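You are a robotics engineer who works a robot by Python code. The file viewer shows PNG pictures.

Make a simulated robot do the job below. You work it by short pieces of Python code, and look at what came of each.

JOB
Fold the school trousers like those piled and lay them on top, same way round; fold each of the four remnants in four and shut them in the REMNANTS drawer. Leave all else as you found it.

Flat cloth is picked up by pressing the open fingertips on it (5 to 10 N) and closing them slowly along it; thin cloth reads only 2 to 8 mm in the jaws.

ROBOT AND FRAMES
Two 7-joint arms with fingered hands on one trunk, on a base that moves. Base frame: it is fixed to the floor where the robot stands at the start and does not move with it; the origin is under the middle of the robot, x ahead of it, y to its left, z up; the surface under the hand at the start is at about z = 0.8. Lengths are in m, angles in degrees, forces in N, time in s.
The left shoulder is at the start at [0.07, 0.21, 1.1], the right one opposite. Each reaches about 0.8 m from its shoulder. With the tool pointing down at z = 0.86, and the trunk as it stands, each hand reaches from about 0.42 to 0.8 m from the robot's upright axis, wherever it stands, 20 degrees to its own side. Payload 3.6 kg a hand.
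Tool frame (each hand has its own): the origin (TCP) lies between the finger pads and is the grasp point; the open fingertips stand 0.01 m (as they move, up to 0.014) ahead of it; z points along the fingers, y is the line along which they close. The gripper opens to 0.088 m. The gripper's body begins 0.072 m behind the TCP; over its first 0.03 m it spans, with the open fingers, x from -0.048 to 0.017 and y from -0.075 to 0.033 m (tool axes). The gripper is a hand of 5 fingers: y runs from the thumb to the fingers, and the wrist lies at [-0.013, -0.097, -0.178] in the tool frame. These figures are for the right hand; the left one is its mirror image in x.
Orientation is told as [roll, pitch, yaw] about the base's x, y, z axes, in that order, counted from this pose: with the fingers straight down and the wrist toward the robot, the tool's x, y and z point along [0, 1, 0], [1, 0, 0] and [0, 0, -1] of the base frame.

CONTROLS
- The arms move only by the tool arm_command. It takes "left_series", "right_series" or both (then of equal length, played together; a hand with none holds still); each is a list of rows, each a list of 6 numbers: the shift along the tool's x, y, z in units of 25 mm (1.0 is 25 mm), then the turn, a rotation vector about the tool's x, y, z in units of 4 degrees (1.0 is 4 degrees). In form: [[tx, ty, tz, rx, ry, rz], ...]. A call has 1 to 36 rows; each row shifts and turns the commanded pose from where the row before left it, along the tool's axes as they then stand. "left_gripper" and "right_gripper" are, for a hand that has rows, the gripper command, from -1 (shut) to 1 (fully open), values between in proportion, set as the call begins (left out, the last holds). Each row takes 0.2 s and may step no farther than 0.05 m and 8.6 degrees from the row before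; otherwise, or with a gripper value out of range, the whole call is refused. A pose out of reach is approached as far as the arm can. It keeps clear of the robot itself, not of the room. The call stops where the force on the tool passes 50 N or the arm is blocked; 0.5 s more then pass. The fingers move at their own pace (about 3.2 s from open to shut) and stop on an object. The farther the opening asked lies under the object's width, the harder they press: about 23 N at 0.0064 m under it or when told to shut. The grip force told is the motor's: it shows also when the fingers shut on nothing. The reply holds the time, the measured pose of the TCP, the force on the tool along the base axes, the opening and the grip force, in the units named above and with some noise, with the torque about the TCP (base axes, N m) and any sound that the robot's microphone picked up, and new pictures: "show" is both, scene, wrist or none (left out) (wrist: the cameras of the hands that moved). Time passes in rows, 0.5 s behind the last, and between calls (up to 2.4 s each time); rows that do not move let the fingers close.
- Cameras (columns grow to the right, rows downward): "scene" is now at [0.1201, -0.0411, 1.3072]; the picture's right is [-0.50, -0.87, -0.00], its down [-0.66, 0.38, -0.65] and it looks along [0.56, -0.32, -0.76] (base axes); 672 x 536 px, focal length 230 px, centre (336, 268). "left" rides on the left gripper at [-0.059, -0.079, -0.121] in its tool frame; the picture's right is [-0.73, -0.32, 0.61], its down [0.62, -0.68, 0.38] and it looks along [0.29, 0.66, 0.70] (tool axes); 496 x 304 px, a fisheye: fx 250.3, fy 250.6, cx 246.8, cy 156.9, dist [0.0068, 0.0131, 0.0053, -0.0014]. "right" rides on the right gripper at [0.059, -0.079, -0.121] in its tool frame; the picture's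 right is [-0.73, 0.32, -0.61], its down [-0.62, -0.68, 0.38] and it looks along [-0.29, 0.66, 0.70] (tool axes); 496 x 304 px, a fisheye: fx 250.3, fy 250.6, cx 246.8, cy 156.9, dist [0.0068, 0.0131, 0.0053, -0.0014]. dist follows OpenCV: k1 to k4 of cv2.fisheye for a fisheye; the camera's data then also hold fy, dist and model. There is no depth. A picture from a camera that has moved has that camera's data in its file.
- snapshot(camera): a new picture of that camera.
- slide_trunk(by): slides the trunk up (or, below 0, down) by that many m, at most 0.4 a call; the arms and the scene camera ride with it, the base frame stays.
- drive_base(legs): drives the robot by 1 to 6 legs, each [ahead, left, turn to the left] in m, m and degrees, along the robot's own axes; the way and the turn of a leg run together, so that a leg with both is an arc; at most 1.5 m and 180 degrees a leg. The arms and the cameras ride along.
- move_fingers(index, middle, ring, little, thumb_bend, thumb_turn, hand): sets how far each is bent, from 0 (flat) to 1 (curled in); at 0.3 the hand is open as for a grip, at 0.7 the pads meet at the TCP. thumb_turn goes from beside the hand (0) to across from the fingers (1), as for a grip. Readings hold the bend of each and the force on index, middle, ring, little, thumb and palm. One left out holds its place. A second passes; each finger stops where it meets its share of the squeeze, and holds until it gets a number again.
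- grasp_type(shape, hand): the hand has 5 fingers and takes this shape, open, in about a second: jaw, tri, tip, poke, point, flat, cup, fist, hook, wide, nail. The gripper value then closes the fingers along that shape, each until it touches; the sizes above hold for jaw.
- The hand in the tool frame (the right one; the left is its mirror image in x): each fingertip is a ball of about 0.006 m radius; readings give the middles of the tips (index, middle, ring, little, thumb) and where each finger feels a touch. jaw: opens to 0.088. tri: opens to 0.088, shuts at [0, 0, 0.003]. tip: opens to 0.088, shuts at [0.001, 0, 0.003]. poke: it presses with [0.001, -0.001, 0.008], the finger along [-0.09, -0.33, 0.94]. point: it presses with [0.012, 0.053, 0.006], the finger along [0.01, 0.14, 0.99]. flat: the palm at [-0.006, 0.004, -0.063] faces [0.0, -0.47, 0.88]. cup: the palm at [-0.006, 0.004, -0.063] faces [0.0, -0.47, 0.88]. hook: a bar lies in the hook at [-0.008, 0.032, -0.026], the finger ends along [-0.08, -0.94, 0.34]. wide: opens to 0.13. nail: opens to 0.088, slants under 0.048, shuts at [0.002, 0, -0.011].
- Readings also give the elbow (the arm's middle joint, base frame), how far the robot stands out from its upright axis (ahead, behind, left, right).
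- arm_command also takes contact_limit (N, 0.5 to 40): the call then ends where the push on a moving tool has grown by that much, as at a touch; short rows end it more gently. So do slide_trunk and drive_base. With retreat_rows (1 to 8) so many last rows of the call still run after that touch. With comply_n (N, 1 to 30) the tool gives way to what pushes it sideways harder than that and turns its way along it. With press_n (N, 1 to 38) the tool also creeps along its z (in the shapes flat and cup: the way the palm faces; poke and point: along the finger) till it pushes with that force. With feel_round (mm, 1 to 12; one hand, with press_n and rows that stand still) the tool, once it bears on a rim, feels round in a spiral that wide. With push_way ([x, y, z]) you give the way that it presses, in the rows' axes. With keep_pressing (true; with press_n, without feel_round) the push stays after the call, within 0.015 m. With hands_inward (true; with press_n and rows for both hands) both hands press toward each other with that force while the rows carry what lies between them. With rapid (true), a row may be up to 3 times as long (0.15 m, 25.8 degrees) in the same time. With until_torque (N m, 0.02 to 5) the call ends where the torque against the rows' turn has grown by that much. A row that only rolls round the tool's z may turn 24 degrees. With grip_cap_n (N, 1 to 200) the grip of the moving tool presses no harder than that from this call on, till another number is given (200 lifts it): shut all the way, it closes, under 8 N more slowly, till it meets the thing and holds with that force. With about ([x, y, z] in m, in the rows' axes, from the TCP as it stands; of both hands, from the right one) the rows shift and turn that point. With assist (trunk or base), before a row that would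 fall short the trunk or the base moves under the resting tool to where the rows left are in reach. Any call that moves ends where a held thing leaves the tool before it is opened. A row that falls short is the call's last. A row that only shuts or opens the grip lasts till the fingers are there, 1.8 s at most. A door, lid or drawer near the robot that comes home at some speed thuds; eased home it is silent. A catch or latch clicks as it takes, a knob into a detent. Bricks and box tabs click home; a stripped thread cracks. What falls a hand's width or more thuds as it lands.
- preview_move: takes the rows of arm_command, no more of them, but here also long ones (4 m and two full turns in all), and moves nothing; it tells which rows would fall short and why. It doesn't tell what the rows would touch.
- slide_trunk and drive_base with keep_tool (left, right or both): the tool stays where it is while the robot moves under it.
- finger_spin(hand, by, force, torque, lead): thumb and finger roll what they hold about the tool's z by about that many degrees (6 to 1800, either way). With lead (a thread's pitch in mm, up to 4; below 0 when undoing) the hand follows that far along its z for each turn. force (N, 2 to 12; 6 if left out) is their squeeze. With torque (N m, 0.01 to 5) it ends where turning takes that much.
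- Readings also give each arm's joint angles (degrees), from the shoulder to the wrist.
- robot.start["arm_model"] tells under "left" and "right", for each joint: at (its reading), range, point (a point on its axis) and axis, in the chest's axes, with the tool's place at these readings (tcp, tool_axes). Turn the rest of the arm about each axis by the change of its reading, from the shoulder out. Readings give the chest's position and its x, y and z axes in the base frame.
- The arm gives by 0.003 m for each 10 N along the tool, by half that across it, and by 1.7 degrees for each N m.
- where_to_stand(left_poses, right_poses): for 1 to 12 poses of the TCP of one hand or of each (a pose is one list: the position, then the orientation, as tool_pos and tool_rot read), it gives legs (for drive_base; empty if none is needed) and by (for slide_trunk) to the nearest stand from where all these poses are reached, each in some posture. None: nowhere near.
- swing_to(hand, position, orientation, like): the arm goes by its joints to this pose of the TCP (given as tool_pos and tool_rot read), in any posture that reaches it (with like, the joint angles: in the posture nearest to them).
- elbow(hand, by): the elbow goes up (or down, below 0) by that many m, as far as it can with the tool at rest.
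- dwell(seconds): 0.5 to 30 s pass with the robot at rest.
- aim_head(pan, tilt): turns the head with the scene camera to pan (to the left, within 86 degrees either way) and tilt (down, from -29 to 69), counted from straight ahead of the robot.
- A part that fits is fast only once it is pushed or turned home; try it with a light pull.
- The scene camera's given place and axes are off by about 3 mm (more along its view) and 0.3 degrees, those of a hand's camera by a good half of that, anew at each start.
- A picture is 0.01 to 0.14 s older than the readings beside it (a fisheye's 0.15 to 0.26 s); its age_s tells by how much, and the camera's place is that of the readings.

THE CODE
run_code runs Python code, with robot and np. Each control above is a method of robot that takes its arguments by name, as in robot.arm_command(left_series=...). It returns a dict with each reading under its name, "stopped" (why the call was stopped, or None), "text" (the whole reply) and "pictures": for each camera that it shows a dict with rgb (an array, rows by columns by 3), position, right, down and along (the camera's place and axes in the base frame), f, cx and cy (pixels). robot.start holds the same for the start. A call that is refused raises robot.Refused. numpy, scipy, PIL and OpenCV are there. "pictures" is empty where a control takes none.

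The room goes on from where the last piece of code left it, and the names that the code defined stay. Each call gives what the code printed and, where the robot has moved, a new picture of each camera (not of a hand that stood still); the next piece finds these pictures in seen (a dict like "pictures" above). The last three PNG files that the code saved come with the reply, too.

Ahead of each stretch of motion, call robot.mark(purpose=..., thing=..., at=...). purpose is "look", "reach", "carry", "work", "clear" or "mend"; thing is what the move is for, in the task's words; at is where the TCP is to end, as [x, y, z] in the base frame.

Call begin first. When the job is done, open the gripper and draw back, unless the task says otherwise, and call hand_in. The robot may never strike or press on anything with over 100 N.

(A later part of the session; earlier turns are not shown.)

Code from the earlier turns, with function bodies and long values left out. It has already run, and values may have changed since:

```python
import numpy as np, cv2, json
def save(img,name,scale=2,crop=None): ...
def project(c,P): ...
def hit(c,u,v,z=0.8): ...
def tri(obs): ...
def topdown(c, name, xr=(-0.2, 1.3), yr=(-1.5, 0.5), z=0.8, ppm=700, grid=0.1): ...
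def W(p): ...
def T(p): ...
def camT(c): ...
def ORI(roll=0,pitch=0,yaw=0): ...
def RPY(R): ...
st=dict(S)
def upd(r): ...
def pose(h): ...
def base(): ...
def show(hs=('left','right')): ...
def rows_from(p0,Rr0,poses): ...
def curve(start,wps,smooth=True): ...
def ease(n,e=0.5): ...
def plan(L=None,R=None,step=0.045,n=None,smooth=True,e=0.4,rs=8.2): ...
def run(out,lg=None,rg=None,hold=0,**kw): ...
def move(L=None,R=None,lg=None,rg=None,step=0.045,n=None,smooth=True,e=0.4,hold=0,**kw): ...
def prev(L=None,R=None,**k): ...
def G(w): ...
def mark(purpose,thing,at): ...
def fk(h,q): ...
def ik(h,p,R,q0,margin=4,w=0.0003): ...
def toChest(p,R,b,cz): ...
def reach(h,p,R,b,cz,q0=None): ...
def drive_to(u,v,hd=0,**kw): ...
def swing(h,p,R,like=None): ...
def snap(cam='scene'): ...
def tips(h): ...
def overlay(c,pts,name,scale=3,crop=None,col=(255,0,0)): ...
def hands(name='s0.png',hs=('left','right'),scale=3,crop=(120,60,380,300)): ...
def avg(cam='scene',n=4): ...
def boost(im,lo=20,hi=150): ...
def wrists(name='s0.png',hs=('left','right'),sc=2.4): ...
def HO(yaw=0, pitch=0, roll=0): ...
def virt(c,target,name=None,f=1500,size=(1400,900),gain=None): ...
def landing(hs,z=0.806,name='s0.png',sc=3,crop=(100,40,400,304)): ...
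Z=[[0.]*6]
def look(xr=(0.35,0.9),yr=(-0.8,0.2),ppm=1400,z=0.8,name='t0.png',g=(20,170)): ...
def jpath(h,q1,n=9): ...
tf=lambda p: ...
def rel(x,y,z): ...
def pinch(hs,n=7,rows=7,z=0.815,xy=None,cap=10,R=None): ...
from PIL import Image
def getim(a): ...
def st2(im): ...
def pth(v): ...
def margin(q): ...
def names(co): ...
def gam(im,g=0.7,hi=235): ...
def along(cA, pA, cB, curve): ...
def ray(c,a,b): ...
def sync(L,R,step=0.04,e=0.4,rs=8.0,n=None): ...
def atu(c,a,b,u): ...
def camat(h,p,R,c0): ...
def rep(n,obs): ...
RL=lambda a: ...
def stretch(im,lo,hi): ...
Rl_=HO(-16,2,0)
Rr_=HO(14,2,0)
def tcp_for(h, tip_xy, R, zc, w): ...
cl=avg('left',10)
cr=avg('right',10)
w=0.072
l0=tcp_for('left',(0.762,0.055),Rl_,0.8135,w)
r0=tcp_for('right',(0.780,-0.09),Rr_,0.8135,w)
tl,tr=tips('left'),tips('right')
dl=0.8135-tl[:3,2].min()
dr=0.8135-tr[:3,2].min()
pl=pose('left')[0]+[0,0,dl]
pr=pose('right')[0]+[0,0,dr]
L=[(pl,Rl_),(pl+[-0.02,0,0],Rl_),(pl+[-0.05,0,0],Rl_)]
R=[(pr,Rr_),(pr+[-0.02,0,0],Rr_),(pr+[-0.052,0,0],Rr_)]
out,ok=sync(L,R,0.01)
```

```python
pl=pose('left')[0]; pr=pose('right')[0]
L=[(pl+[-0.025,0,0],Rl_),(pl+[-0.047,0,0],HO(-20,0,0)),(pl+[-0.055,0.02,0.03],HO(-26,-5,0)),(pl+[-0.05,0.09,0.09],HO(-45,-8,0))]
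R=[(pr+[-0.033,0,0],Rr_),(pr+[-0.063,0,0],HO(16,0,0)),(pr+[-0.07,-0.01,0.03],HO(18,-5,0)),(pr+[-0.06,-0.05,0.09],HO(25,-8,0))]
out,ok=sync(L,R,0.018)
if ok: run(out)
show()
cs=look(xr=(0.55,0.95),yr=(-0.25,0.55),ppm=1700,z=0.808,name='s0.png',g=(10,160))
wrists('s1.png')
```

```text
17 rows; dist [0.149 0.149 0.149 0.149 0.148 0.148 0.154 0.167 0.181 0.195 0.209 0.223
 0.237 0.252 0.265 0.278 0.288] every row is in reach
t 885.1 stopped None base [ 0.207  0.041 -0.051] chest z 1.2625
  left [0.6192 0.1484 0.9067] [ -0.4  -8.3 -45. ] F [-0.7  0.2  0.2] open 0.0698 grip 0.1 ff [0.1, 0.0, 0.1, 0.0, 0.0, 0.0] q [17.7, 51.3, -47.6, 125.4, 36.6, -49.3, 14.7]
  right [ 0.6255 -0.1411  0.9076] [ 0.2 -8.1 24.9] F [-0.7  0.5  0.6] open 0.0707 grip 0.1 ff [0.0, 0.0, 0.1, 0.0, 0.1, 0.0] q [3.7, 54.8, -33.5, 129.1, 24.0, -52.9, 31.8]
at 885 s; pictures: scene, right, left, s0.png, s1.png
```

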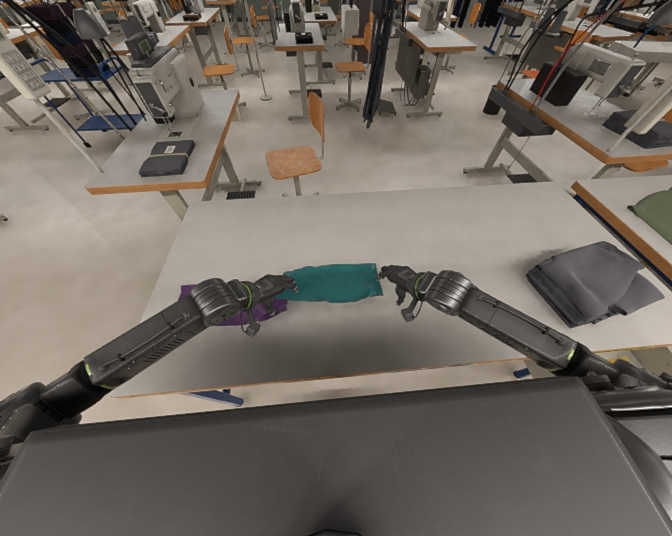

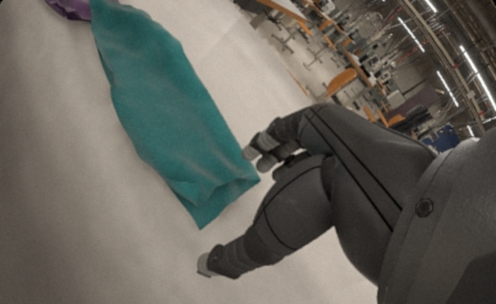

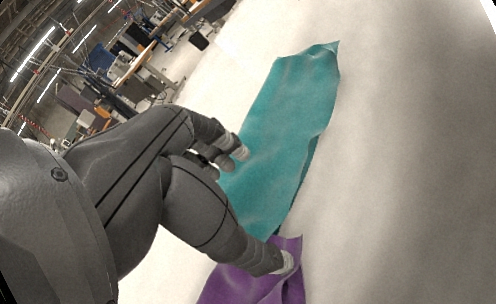

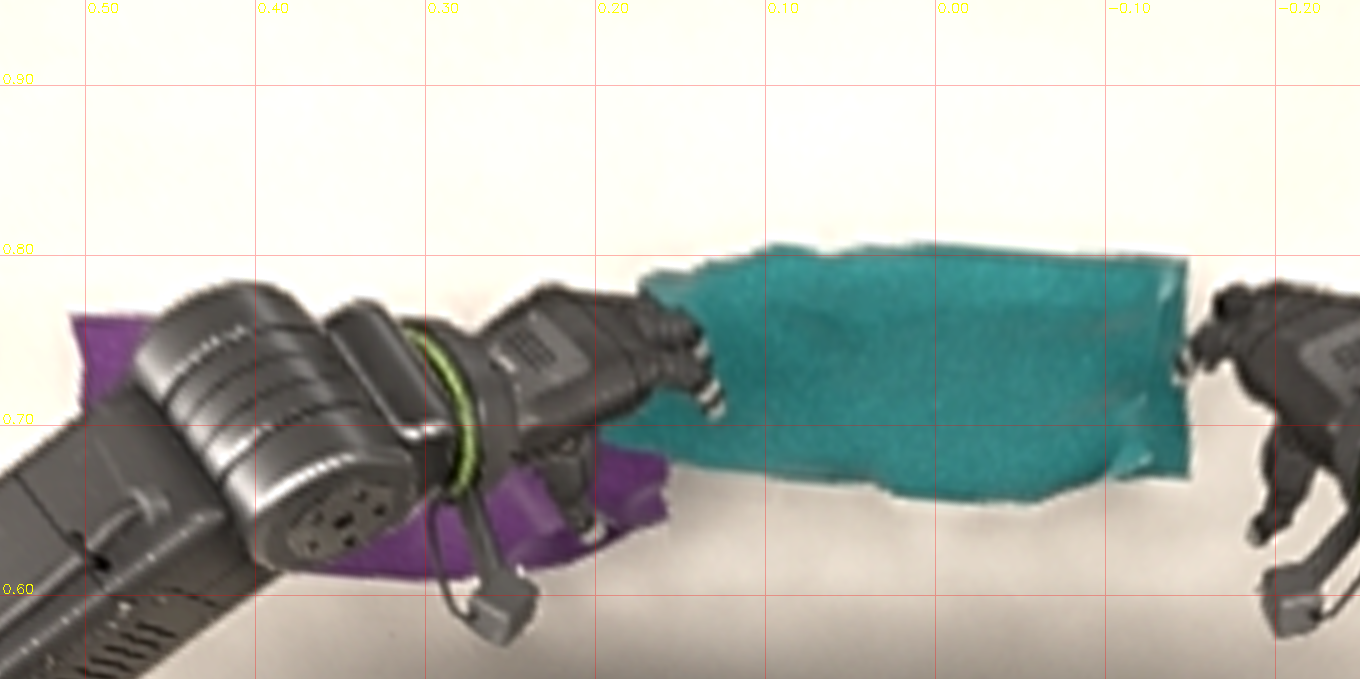

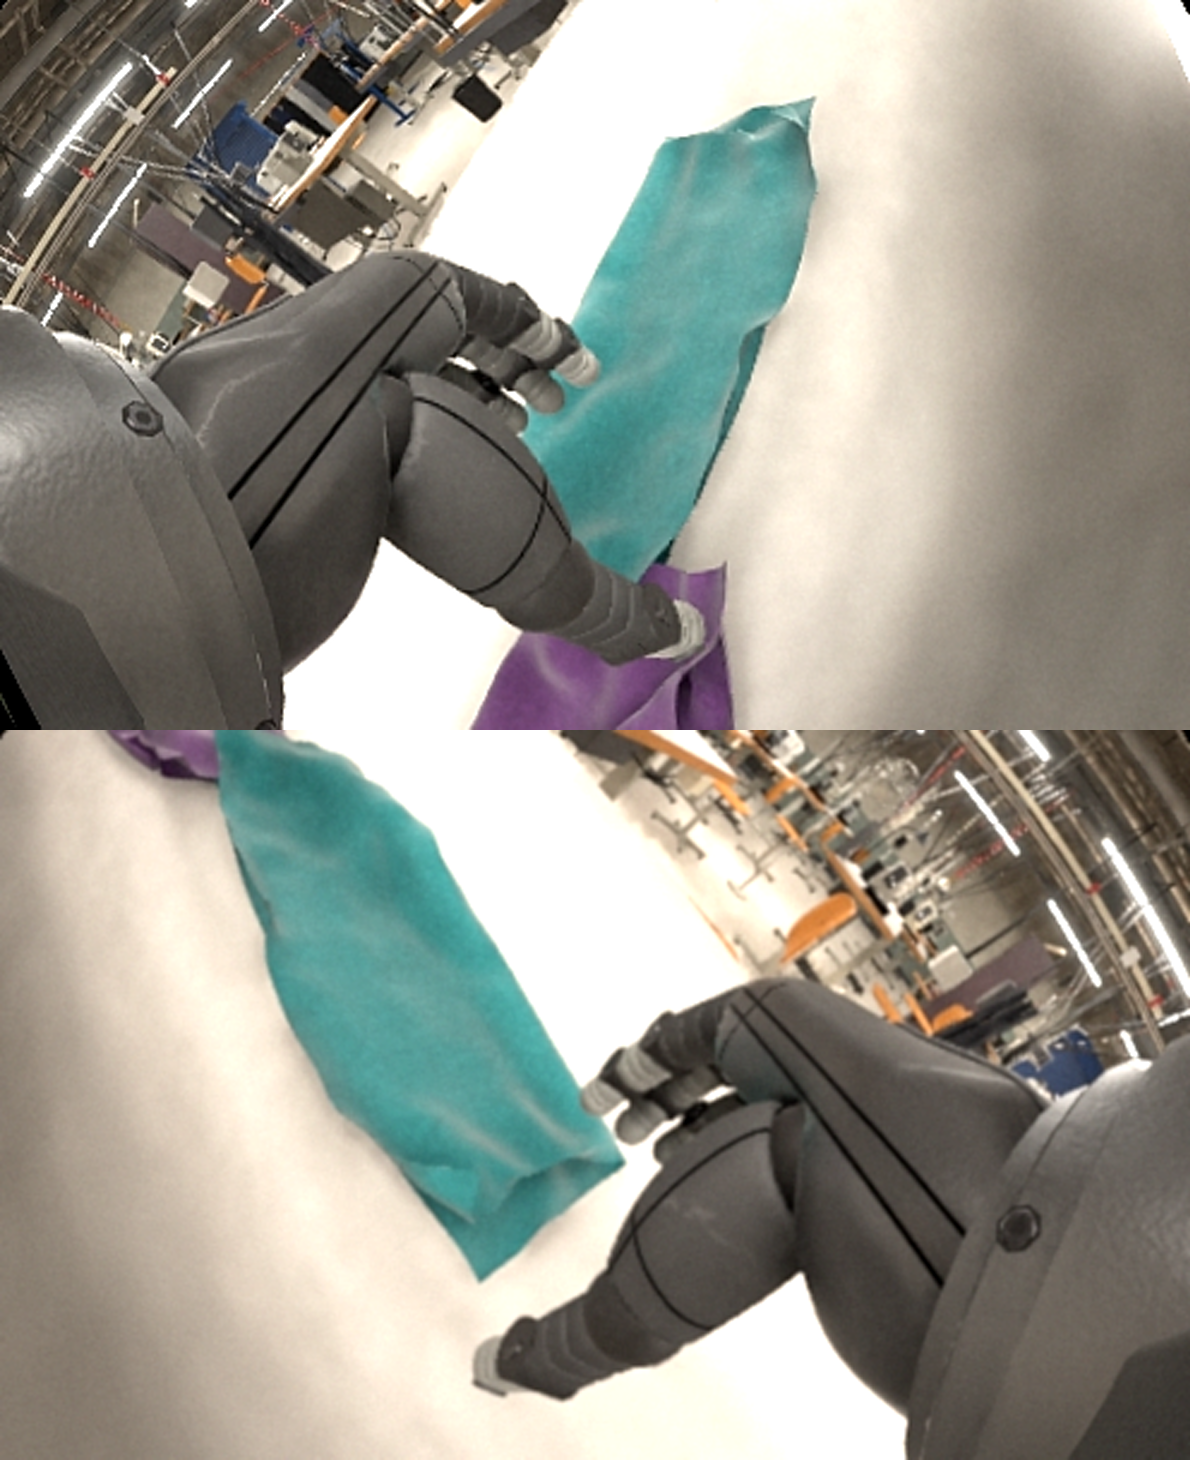

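```python
Rt=HO(-90,-2,0)
L=[((0.69,0.02,0.915),HO(-72,-5,0)),((0.728,-0.112,0.865),Rt)]
R=[((0.60,-0.24,0.93),HO(35,-12,0)),((0.59,-0.32,0.94),HO(45,-15,0))]
out,ok=sync(L,R,0.04)
r=prev(L=L+[((0.728,-0.112,0.811),Rt)],step=0.04)
if ok and 'every row' in r['text']:
    mark('reach','teal remnant',(0.728,-0.112,0.811))
    run(out,lg=G(0.04),rg=G(0.04))
show()
cs=look(xr=(0.55,0.95),yr=(-0.25,0.55),ppm=1700,z=0.808,name='s0.png',g=(10,160))
landing(['left'],z=0.808,sc=4,crop=(130,40,450,304),name='s1.png'); print(tips('left').round(3))
```

```text
9 rows; dist [0.287 0.284 0.281 0.278 0.273 0.269 0.266 0.263 0.261] every row is in reach
14 rows: every row is in reach
left fingertips at the last pose, as now bent (base frame): [[0.62, -0.401, 0.809], [0.633, -0.406, 0.809], [0.646, -0.412, 0.812], [0.658, -0.416, 0.825], [0.655, -0.324, 0.807]]
t 887.5 stopped None base [ 0.207  0.041 -0.051] chest z 1.2622
  left [ 0.728  -0.1131  0.8643] [ -0.3  -1.8 -90. ] F [-0.4  0.5  0.3] open 0.0398 grip 0.1 ff [0.1, 0.0, 0.0, 0.1, 0.1, 0.0] q [55.9, -5.5, -70.3, 46.7, 80.7, -54.6, -52.8]
  right [ 0.59   -0.3201  0.9396] [  0.1 -15.   44.6] F [0.2 1.5 0.9] open 0.04 grip 0.0 ff [0.1, 0.0, 0.0, 0.0, 0.0, 0.0] q [-20.1, 106.5, -30.7, 113.4, 33.8, 20.6, 36.1]
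[[ 0.723 -0.138  0.862]
 [ 0.737 -0.139  0.862]
 [ 0.752 -0.14   0.865]
 [ 0.764 -0.141  0.874]
 [ 0.728 -0.086  0.861]]
at 888 s; pictures: scene, right, left, s0.png, s1.png
```

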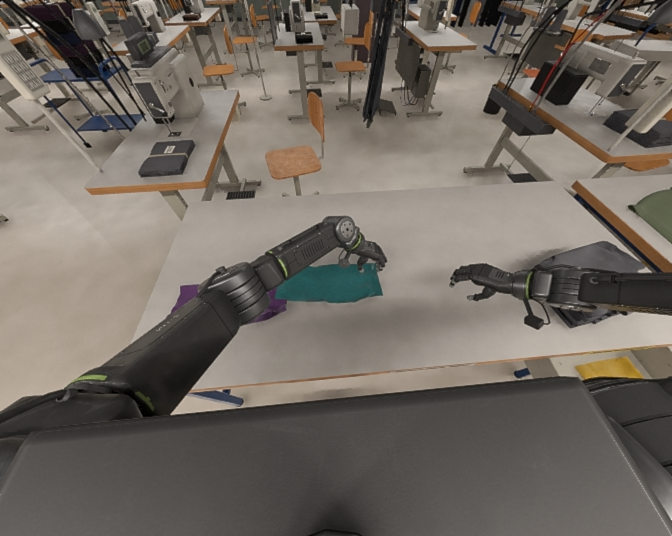

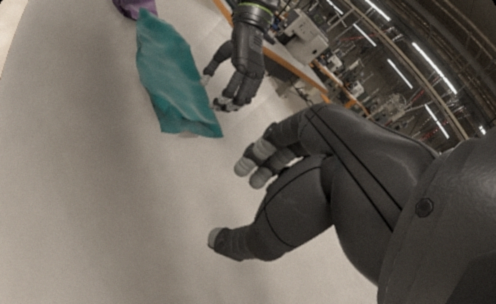

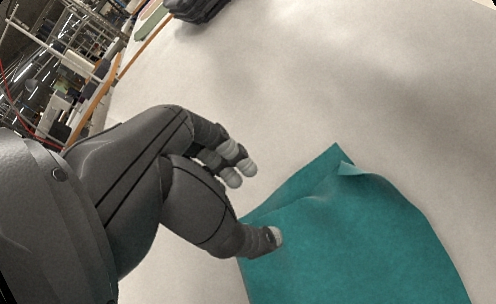

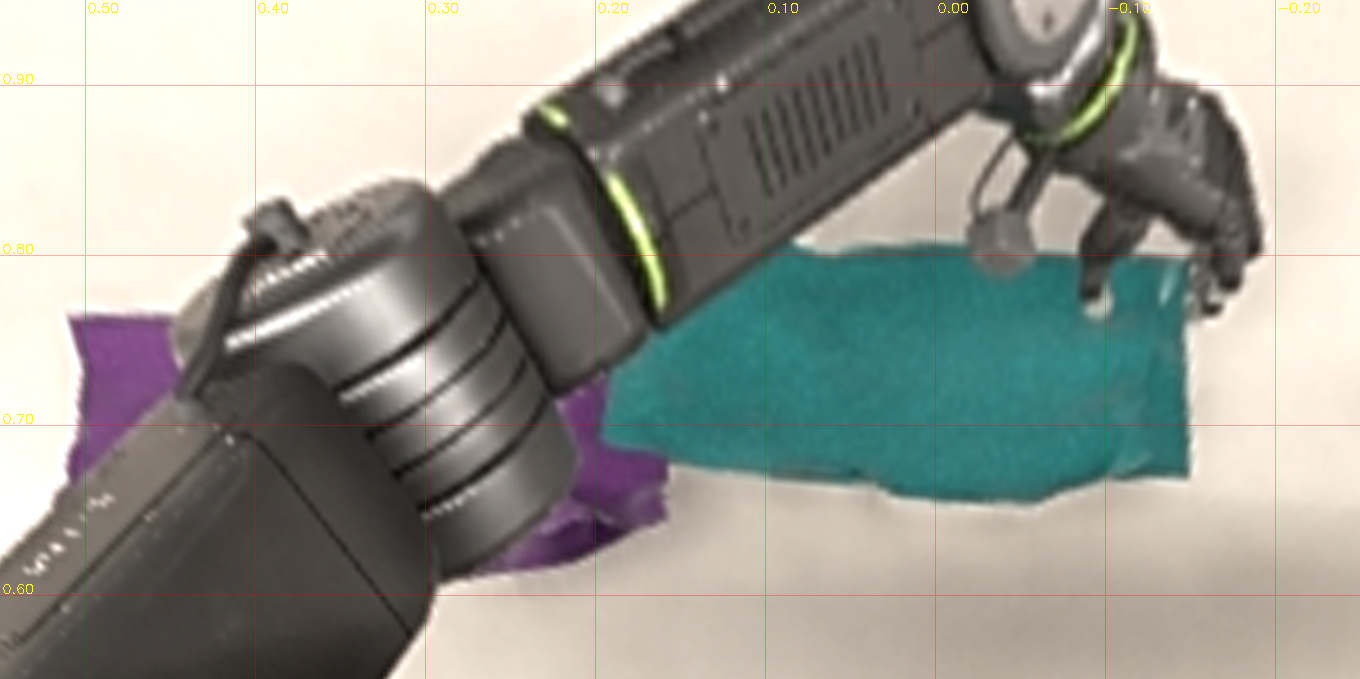

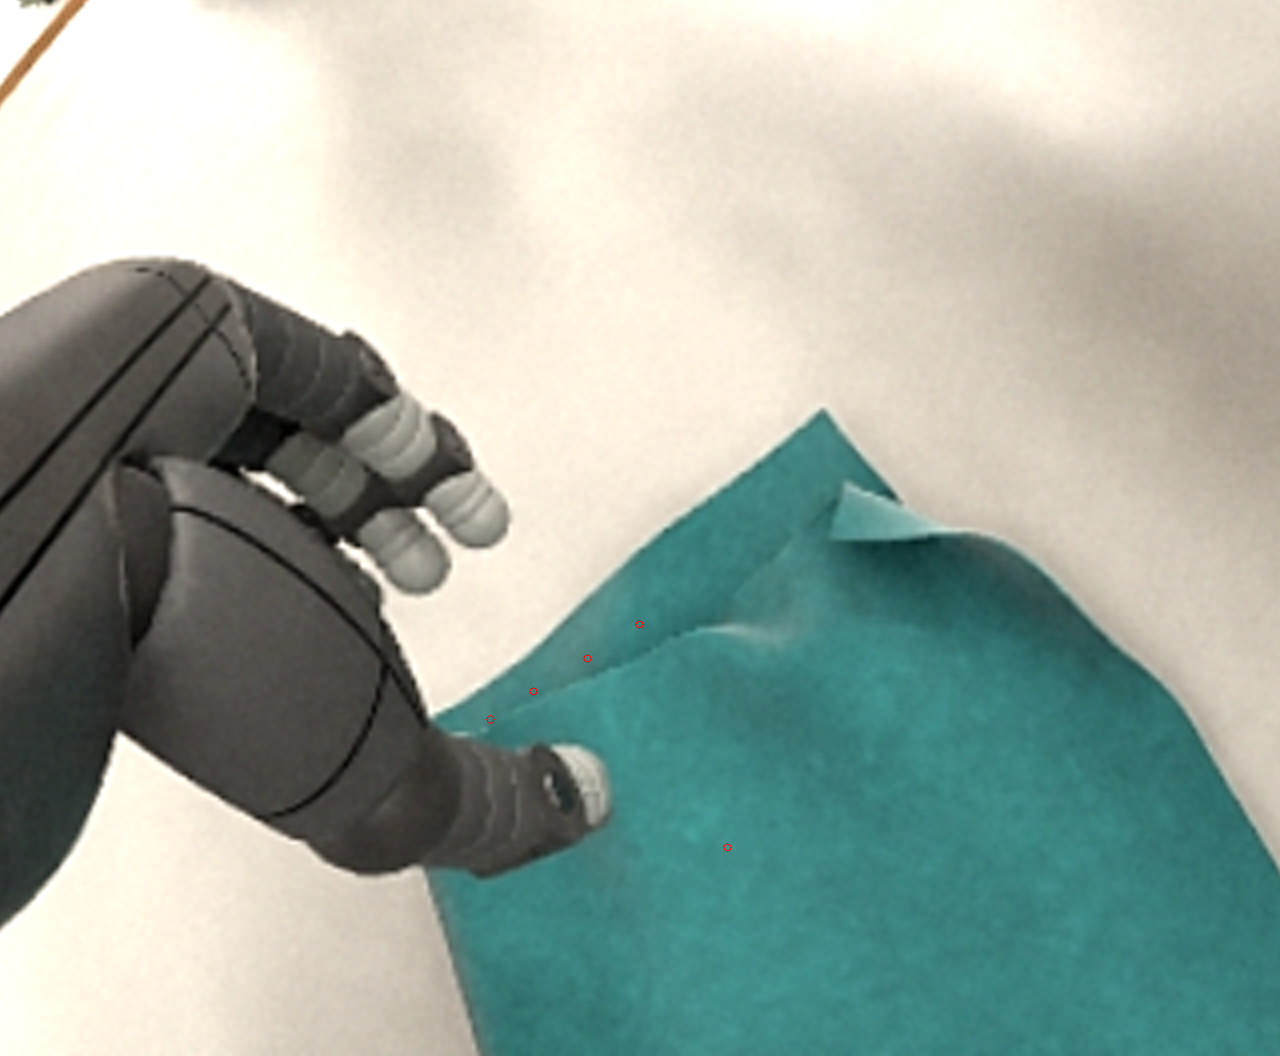

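```python
import inspect
show(['left','right'])
print(base())
```

```text
t 887.5 stopped None base [ 0.207  0.041 -0.051] chest z 1.2622
  left [ 0.728  -0.1131  0.8643] [ -0.3  -1.8 -90. ] F [-0.4  0.5  0.3] open 0.0398 grip 0.1 ff [0.1, 0.0, 0.0, 0.1, 0.1, 0.0] q [55.9, -5.5, -70.3, 46.7, 80.7, -54.6, -52.8]
  right [ 0.59   -0.3201  0.9396] [  0.1 -15.   44.6] F [0.2 1.5 0.9] open 0.04 grip 0.0 ff [0.1, 0.0, 0.0, 0.0, 0.0, 0.0] q [-20.1, 106.5, -30.7, 113.4, 33.8, 20.6, 36.1]
(np.float64(0.20745998015029443), np.float64(0.040809393968048974), np.float64(-0.05073971304531355))
at 888 s; pictures: none, as the robot has not moved
```

```python
cs=look(xr=(0.5,0.9),yr=(-0.25,0.58),ppm=1500,z=0.805,name='t0.png')
landing(['left'],name='s0.png')
print(tips('left'))
```

```text
[[ 0.72302611 -0.1379926   0.86170688]
 [ 0.73682973 -0.13876376  0.86225948]
 [ 0.75174548 -0.14026465  0.86503034]
 [ 0.76429513 -0.14096017  0.87439157]
 [ 0.72778422 -0.08629909  0.86055757]]
at 888 s; pictures: t0.png, s0.png
```

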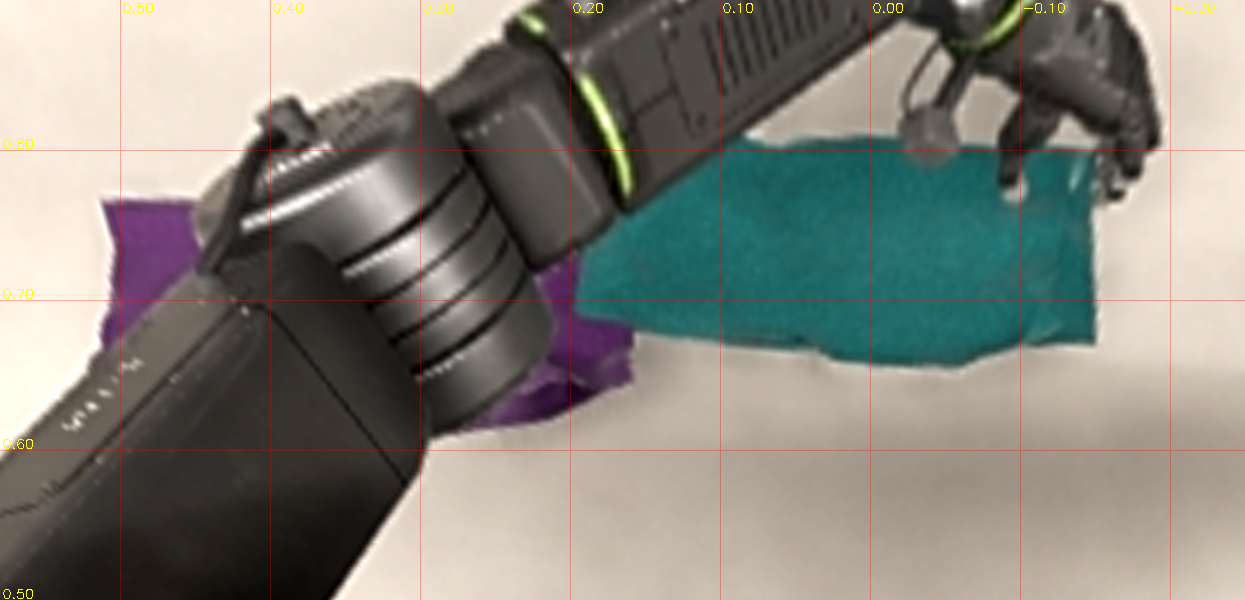

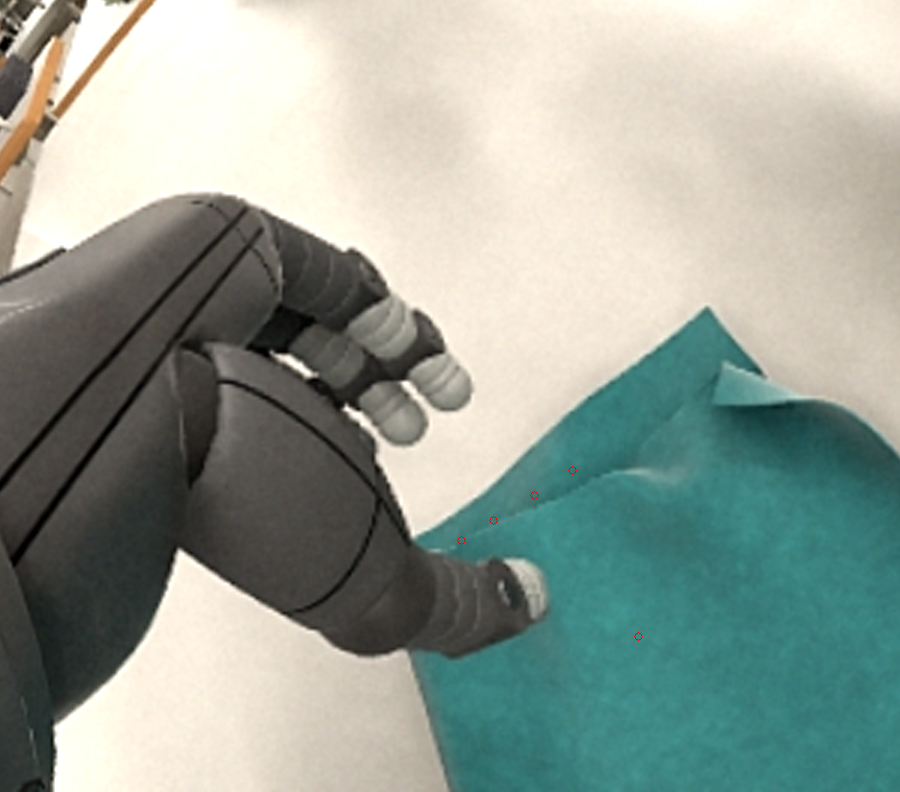

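```python
mark('reach','teal remnant',(0.728,-0.113,0.812))
pinch(['left'],n=8,xy={'left':(0.728,-0.113)},cap=12)
mark('work','teal remnant',(0.728,0.115,0.835))
move(L=[((0.728,-0.105,0.85),HO(-90,-4,0))],step=0.02)
show(['left']); print(st['left_fingertips'])
wrists(hs=('left',))
cs=look(xr=(0.5,0.9),yr=(-0.25,0.58),ppm=1500,z=0.805,name='t0.png')
```

```text
shut left [ 0.7288 -0.1147  0.8123] [-0.5, 0.1, 7.5] 0.0 12.2 [[-0.0028, -0.0014, 0.0018], [0.0103, -0.0002, 0.004]] [0.0027, -0.012, 0.0032]
t 895.6 stopped None base [ 0.207  0.041 -0.051] chest z 1.2633
  left [ 0.7274 -0.1024  0.8489] [ -0.2  -4.1 -90. ] F [-0.4  0.6 -0.1] open 0.0 grip 11.8 ff [0.0, 0.0, 0.0, 0.0, 0.0, 0.0] q [59.3, -2.3, -83.4, 46.6, 97.0, -46.3, -57.2]
[[-0.0028, -0.0014, 0.0018], [0.0085, -0.001, 0.0033], [0.0224, -0.0011, 0.0001], [0.0353, 0.0, -0.0092], [0.003, -0.0108, 0.0031]]
at 896 s; pictures: scene, left, s0.png, t0.png
```

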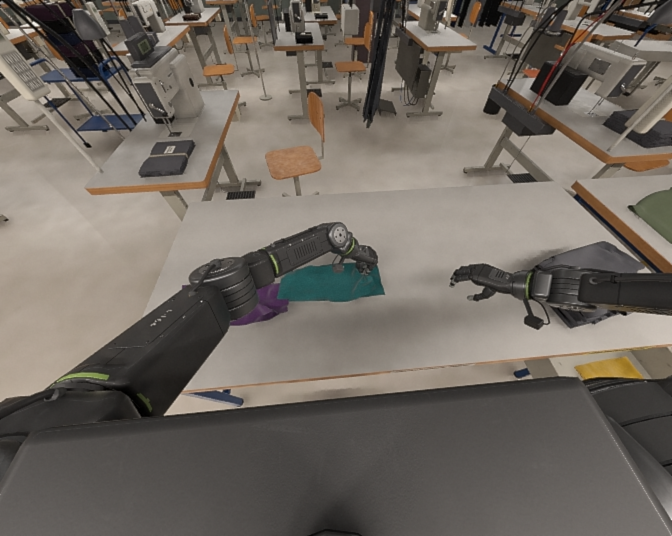

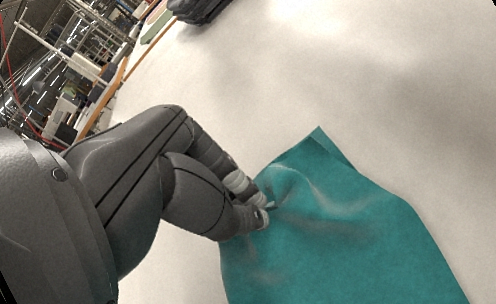

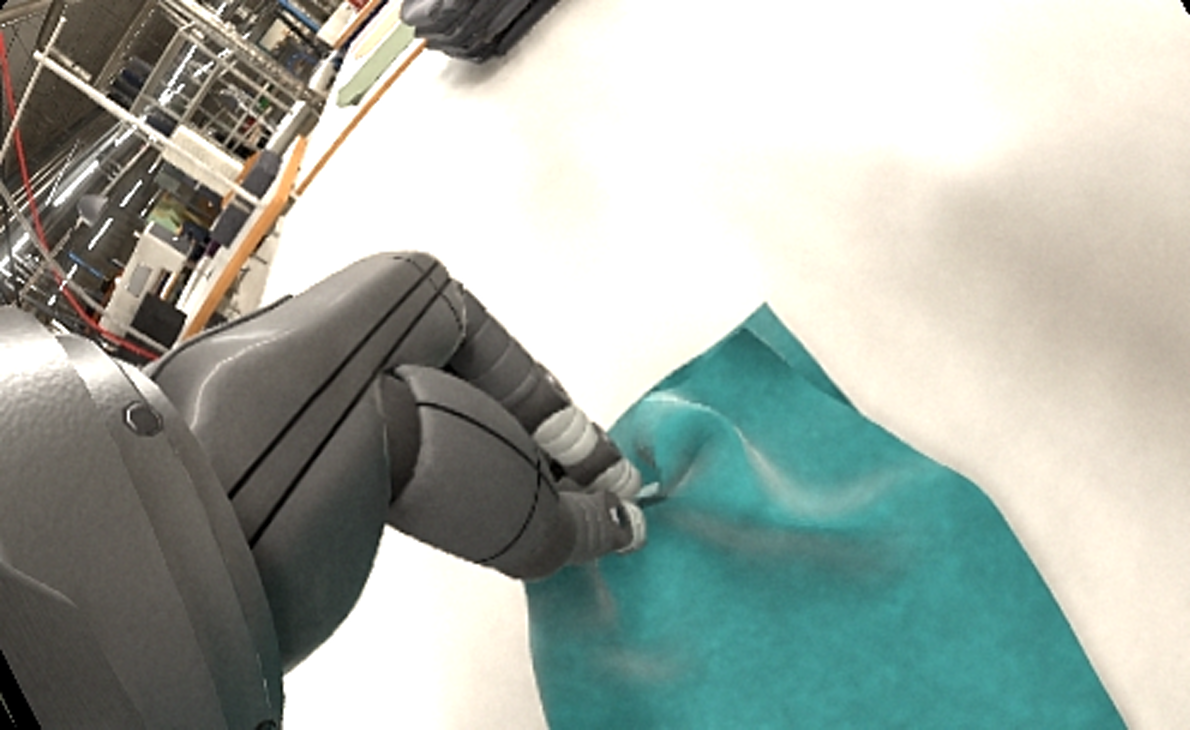

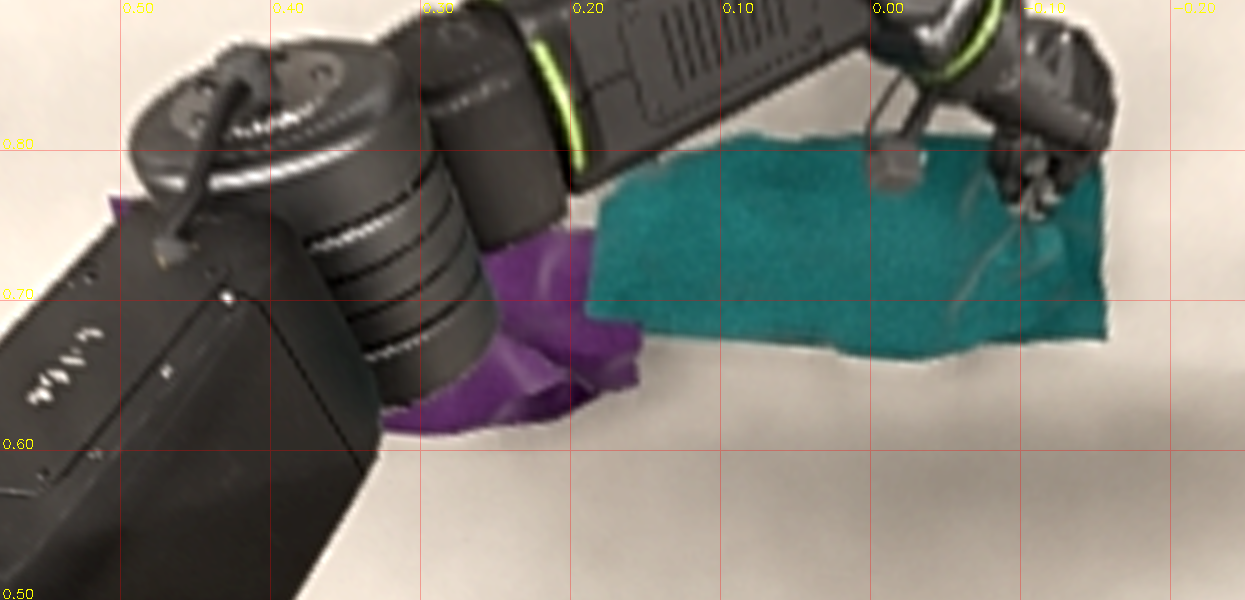

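```python
c=avg('scene',8)
virt(c,np.array([0.73,-0.1,0.82]),'v0.png',f=3000,size=(1100,800),gain=(10,170))
c2=avg('left',5)
virt(c2,np.array([0.735,-0.11,0.835]),'v1.png',f=1200,size=(1100,800),gain=(5,220))
```

```text
at 896 s; pictures: v0.png, v1.png
```

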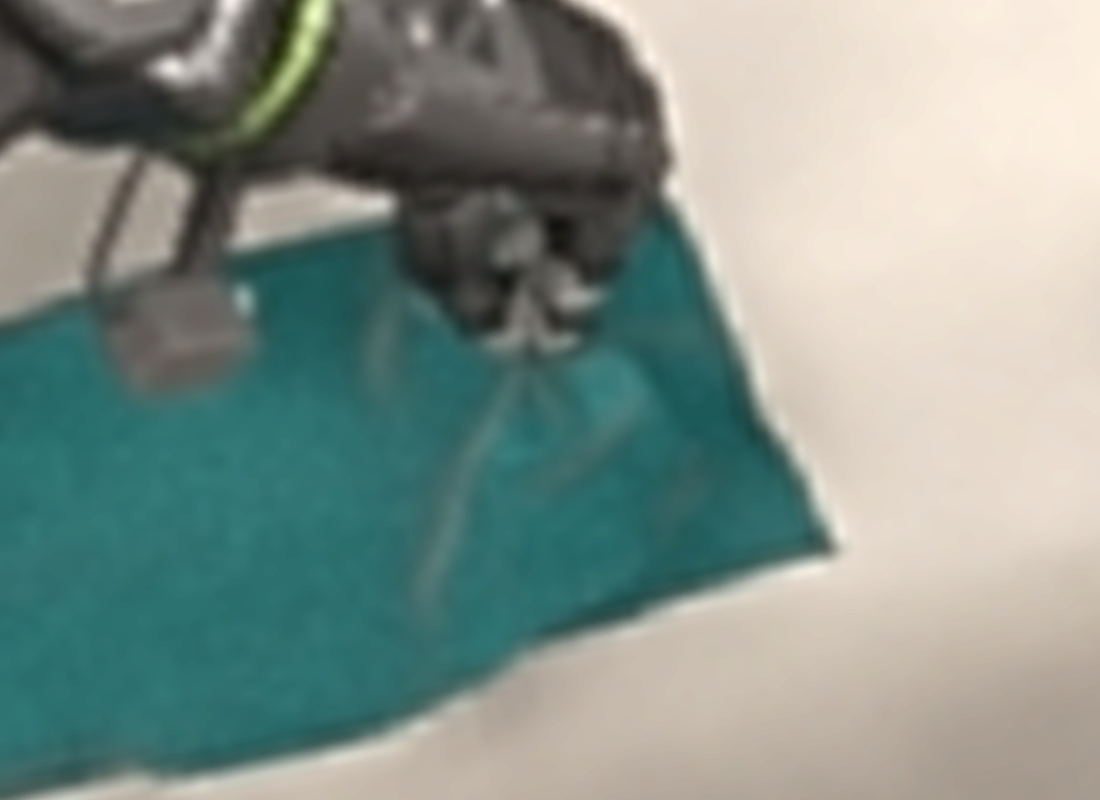

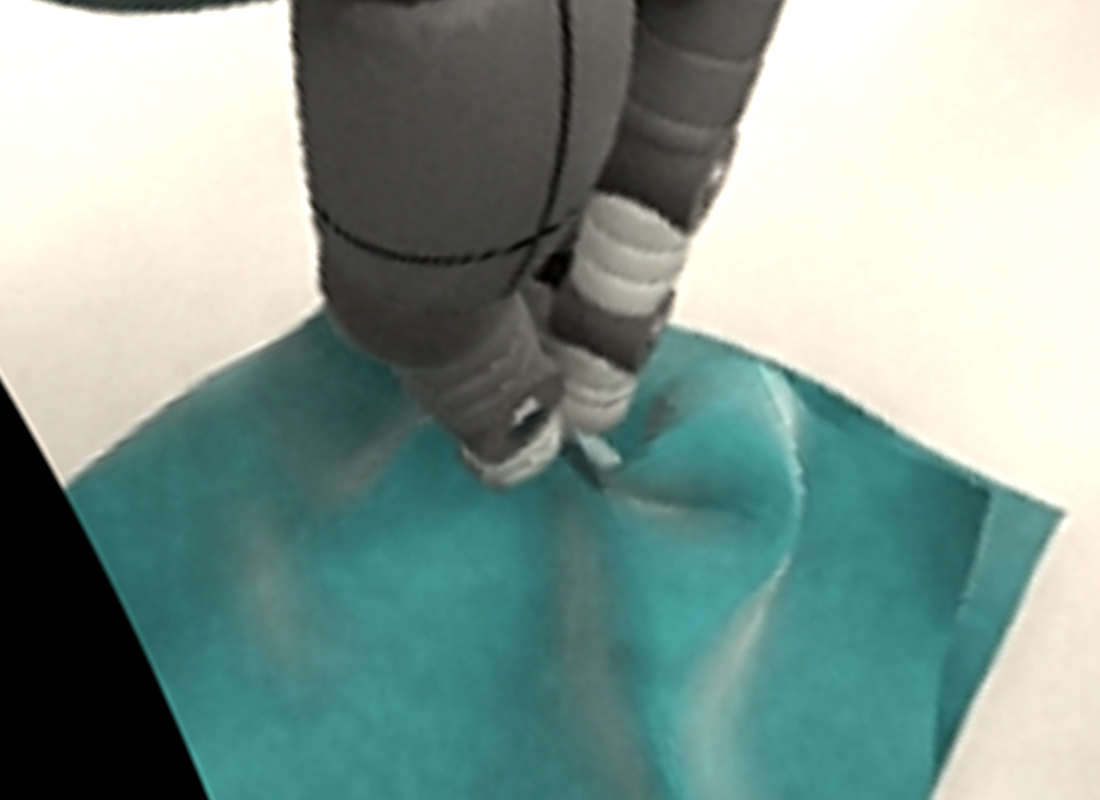

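```python
cc=dict(c2); cc['rgb']=boost(c2['rgb'],5,200)
topdown(cc,'t1.png',xr=(0.62,0.86),yr=(-0.22,0.02),ppm=3500,z=0.803)
cc=dict(c); cc['rgb']=boost(c['rgb'],10,150)
topdown(cc,'t2.png',xr=(0.62,0.86),yr=(-0.22,0.02),ppm=3500,z=0.803)
```

```text
at 896 s; pictures: t1.png, t2.png
```

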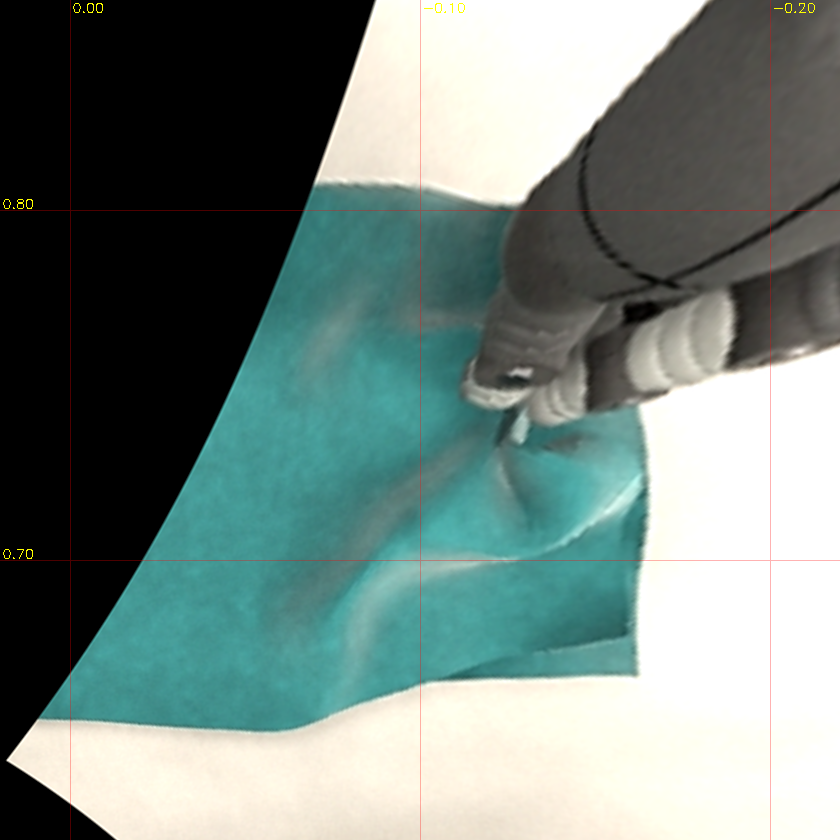

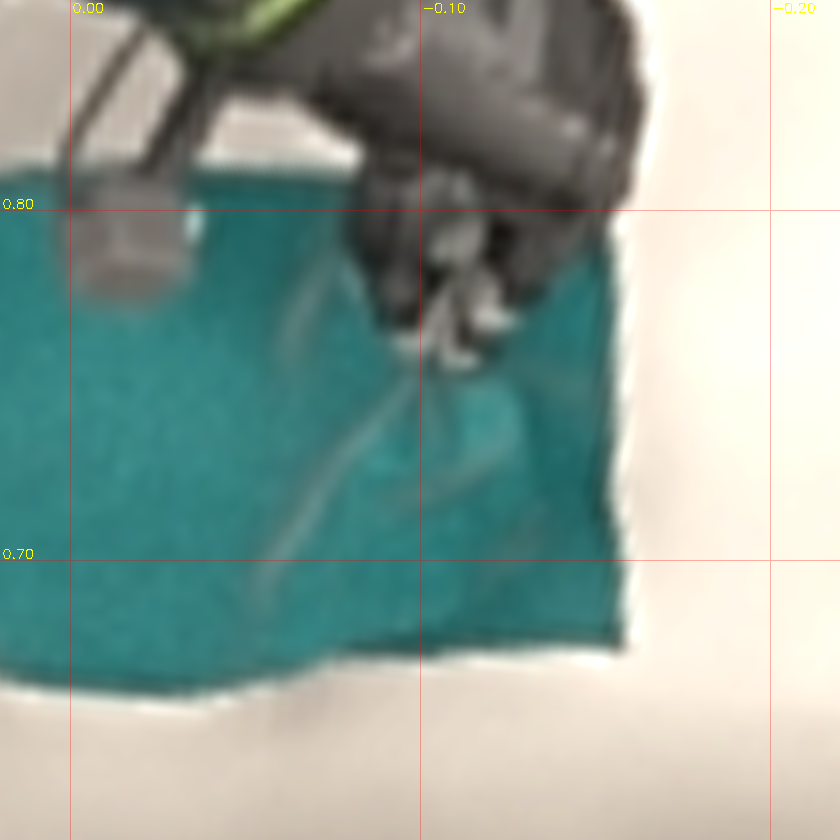

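```python
move(L=[((0.728,-0.075,0.888),HO(-90,-8,0))],step=0.02)
show(['left']); print(st['left_fingertips'])
c=avg('scene',6)
virt(c,np.array([0.73,-0.08,0.83]),'v0.png',f=2500,size=(1100,800),gain=(10,150))
wrists(hs=('left',))
```

```text
t 896.7 stopped None base [ 0.207  0.041 -0.051] chest z 1.2633
  left [ 0.7277 -0.0751  0.8878] [  0.1  -7.8 -90.4] F [-0.5  1.1 -0.2] open 0.0 grip 12.4 ff [0.1, 0.0, 0.1, 0.0, 0.0, 0.1] q [60.5, 7.6, -81.0, 61.2, 97.0, -47.0, -53.4]
[[-0.0028, -0.0014, 0.0018], [0.0085, -0.001, 0.0033], [0.0224, -0.0011, 0.0001], [0.0353, 0.0, -0.0092], [0.003, -0.0108, 0.0031]]
at 897 s; pictures: scene, left, v0.png, s0.png
```

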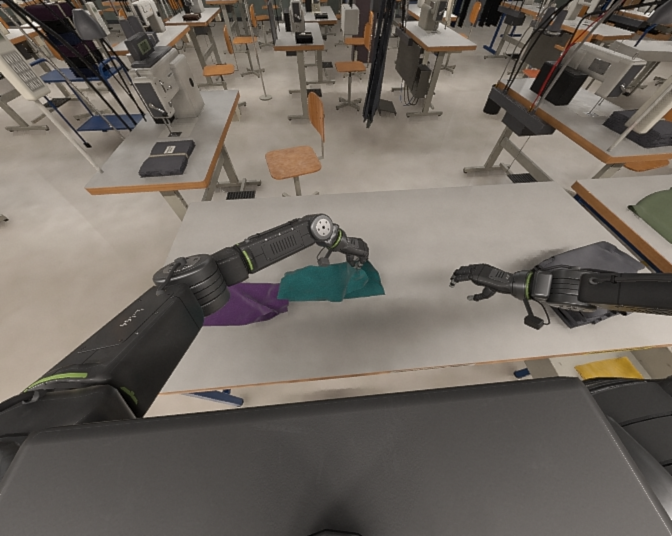

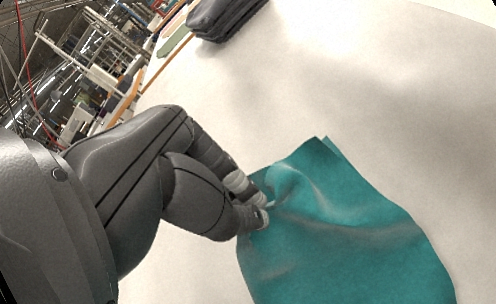

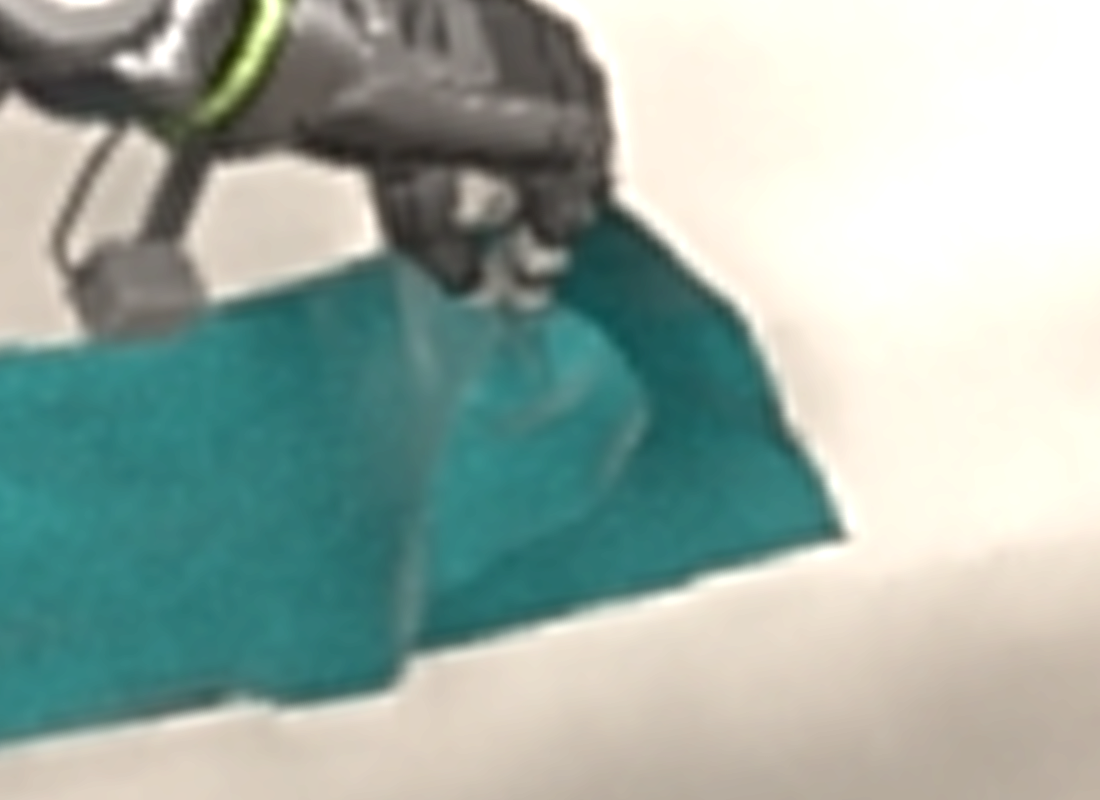

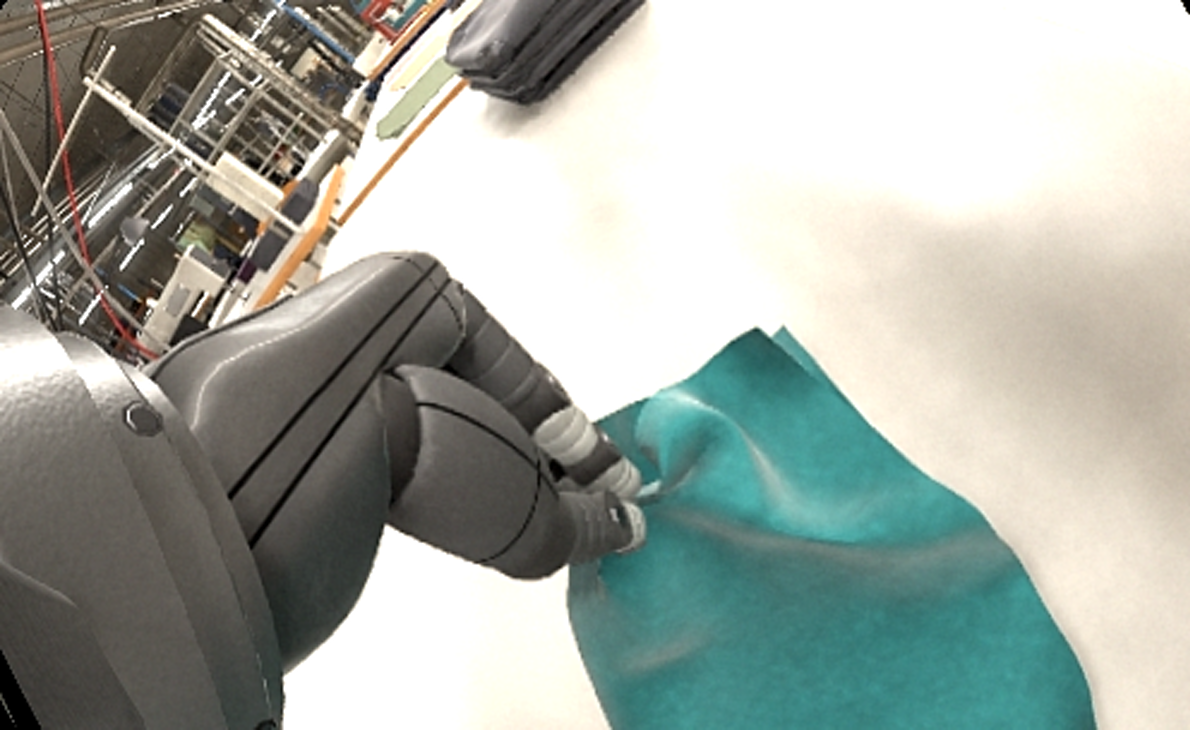

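```python
mark('mend','teal remnant',(0.728,-0.12,0.845))
move(L=[((0.728,-0.103,0.85),HO(-90,-4,0)),((0.728,-0.103,0.822),HO(-90,0,0))],step=0.02)
upd(robot.arm_command(left_series=Z*4,left_gripper=G(0.04)))
move(L=[((0.728,-0.108,0.838),HO(-90,1,0)),((0.728,-0.122,0.845),HO(-90,2,0))],step=0.02)
show(['left']); print(tips('left'))
landing(['left'],z=0.803,name='s0.png')
c=avg('scene',6)
virt(c,np.array([0.73,-0.08,0.81]),'v0.png',f=2500,size=(1100,800),gain=(10,150))
```

```text
t 901.6 stopped None base [ 0.207  0.041 -0.051] chest z 1.2633
  left [ 0.7281 -0.1224  0.8444] [  0.   2. -90.] F [-0.4  0.8  0.3] open 0.0389 grip 0.1 ff [0.0, 0.0, 0.1, 0.1, 0.1, 0.1] q [60.6, -10.9, -83.5, 36.0, 92.4, -49.7, -55.5]
[[ 0.72345099 -0.14864007  0.8402806 ]
 [ 0.73775107 -0.14873818  0.84057693]
 [ 0.75055187 -0.14965233  0.84414682]
 [ 0.763853   -0.15096834  0.85350619]
 [ 0.72800555 -0.0957893   0.84272642]]
at 902 s; pictures: scene, left, s0.png, v0.png
```

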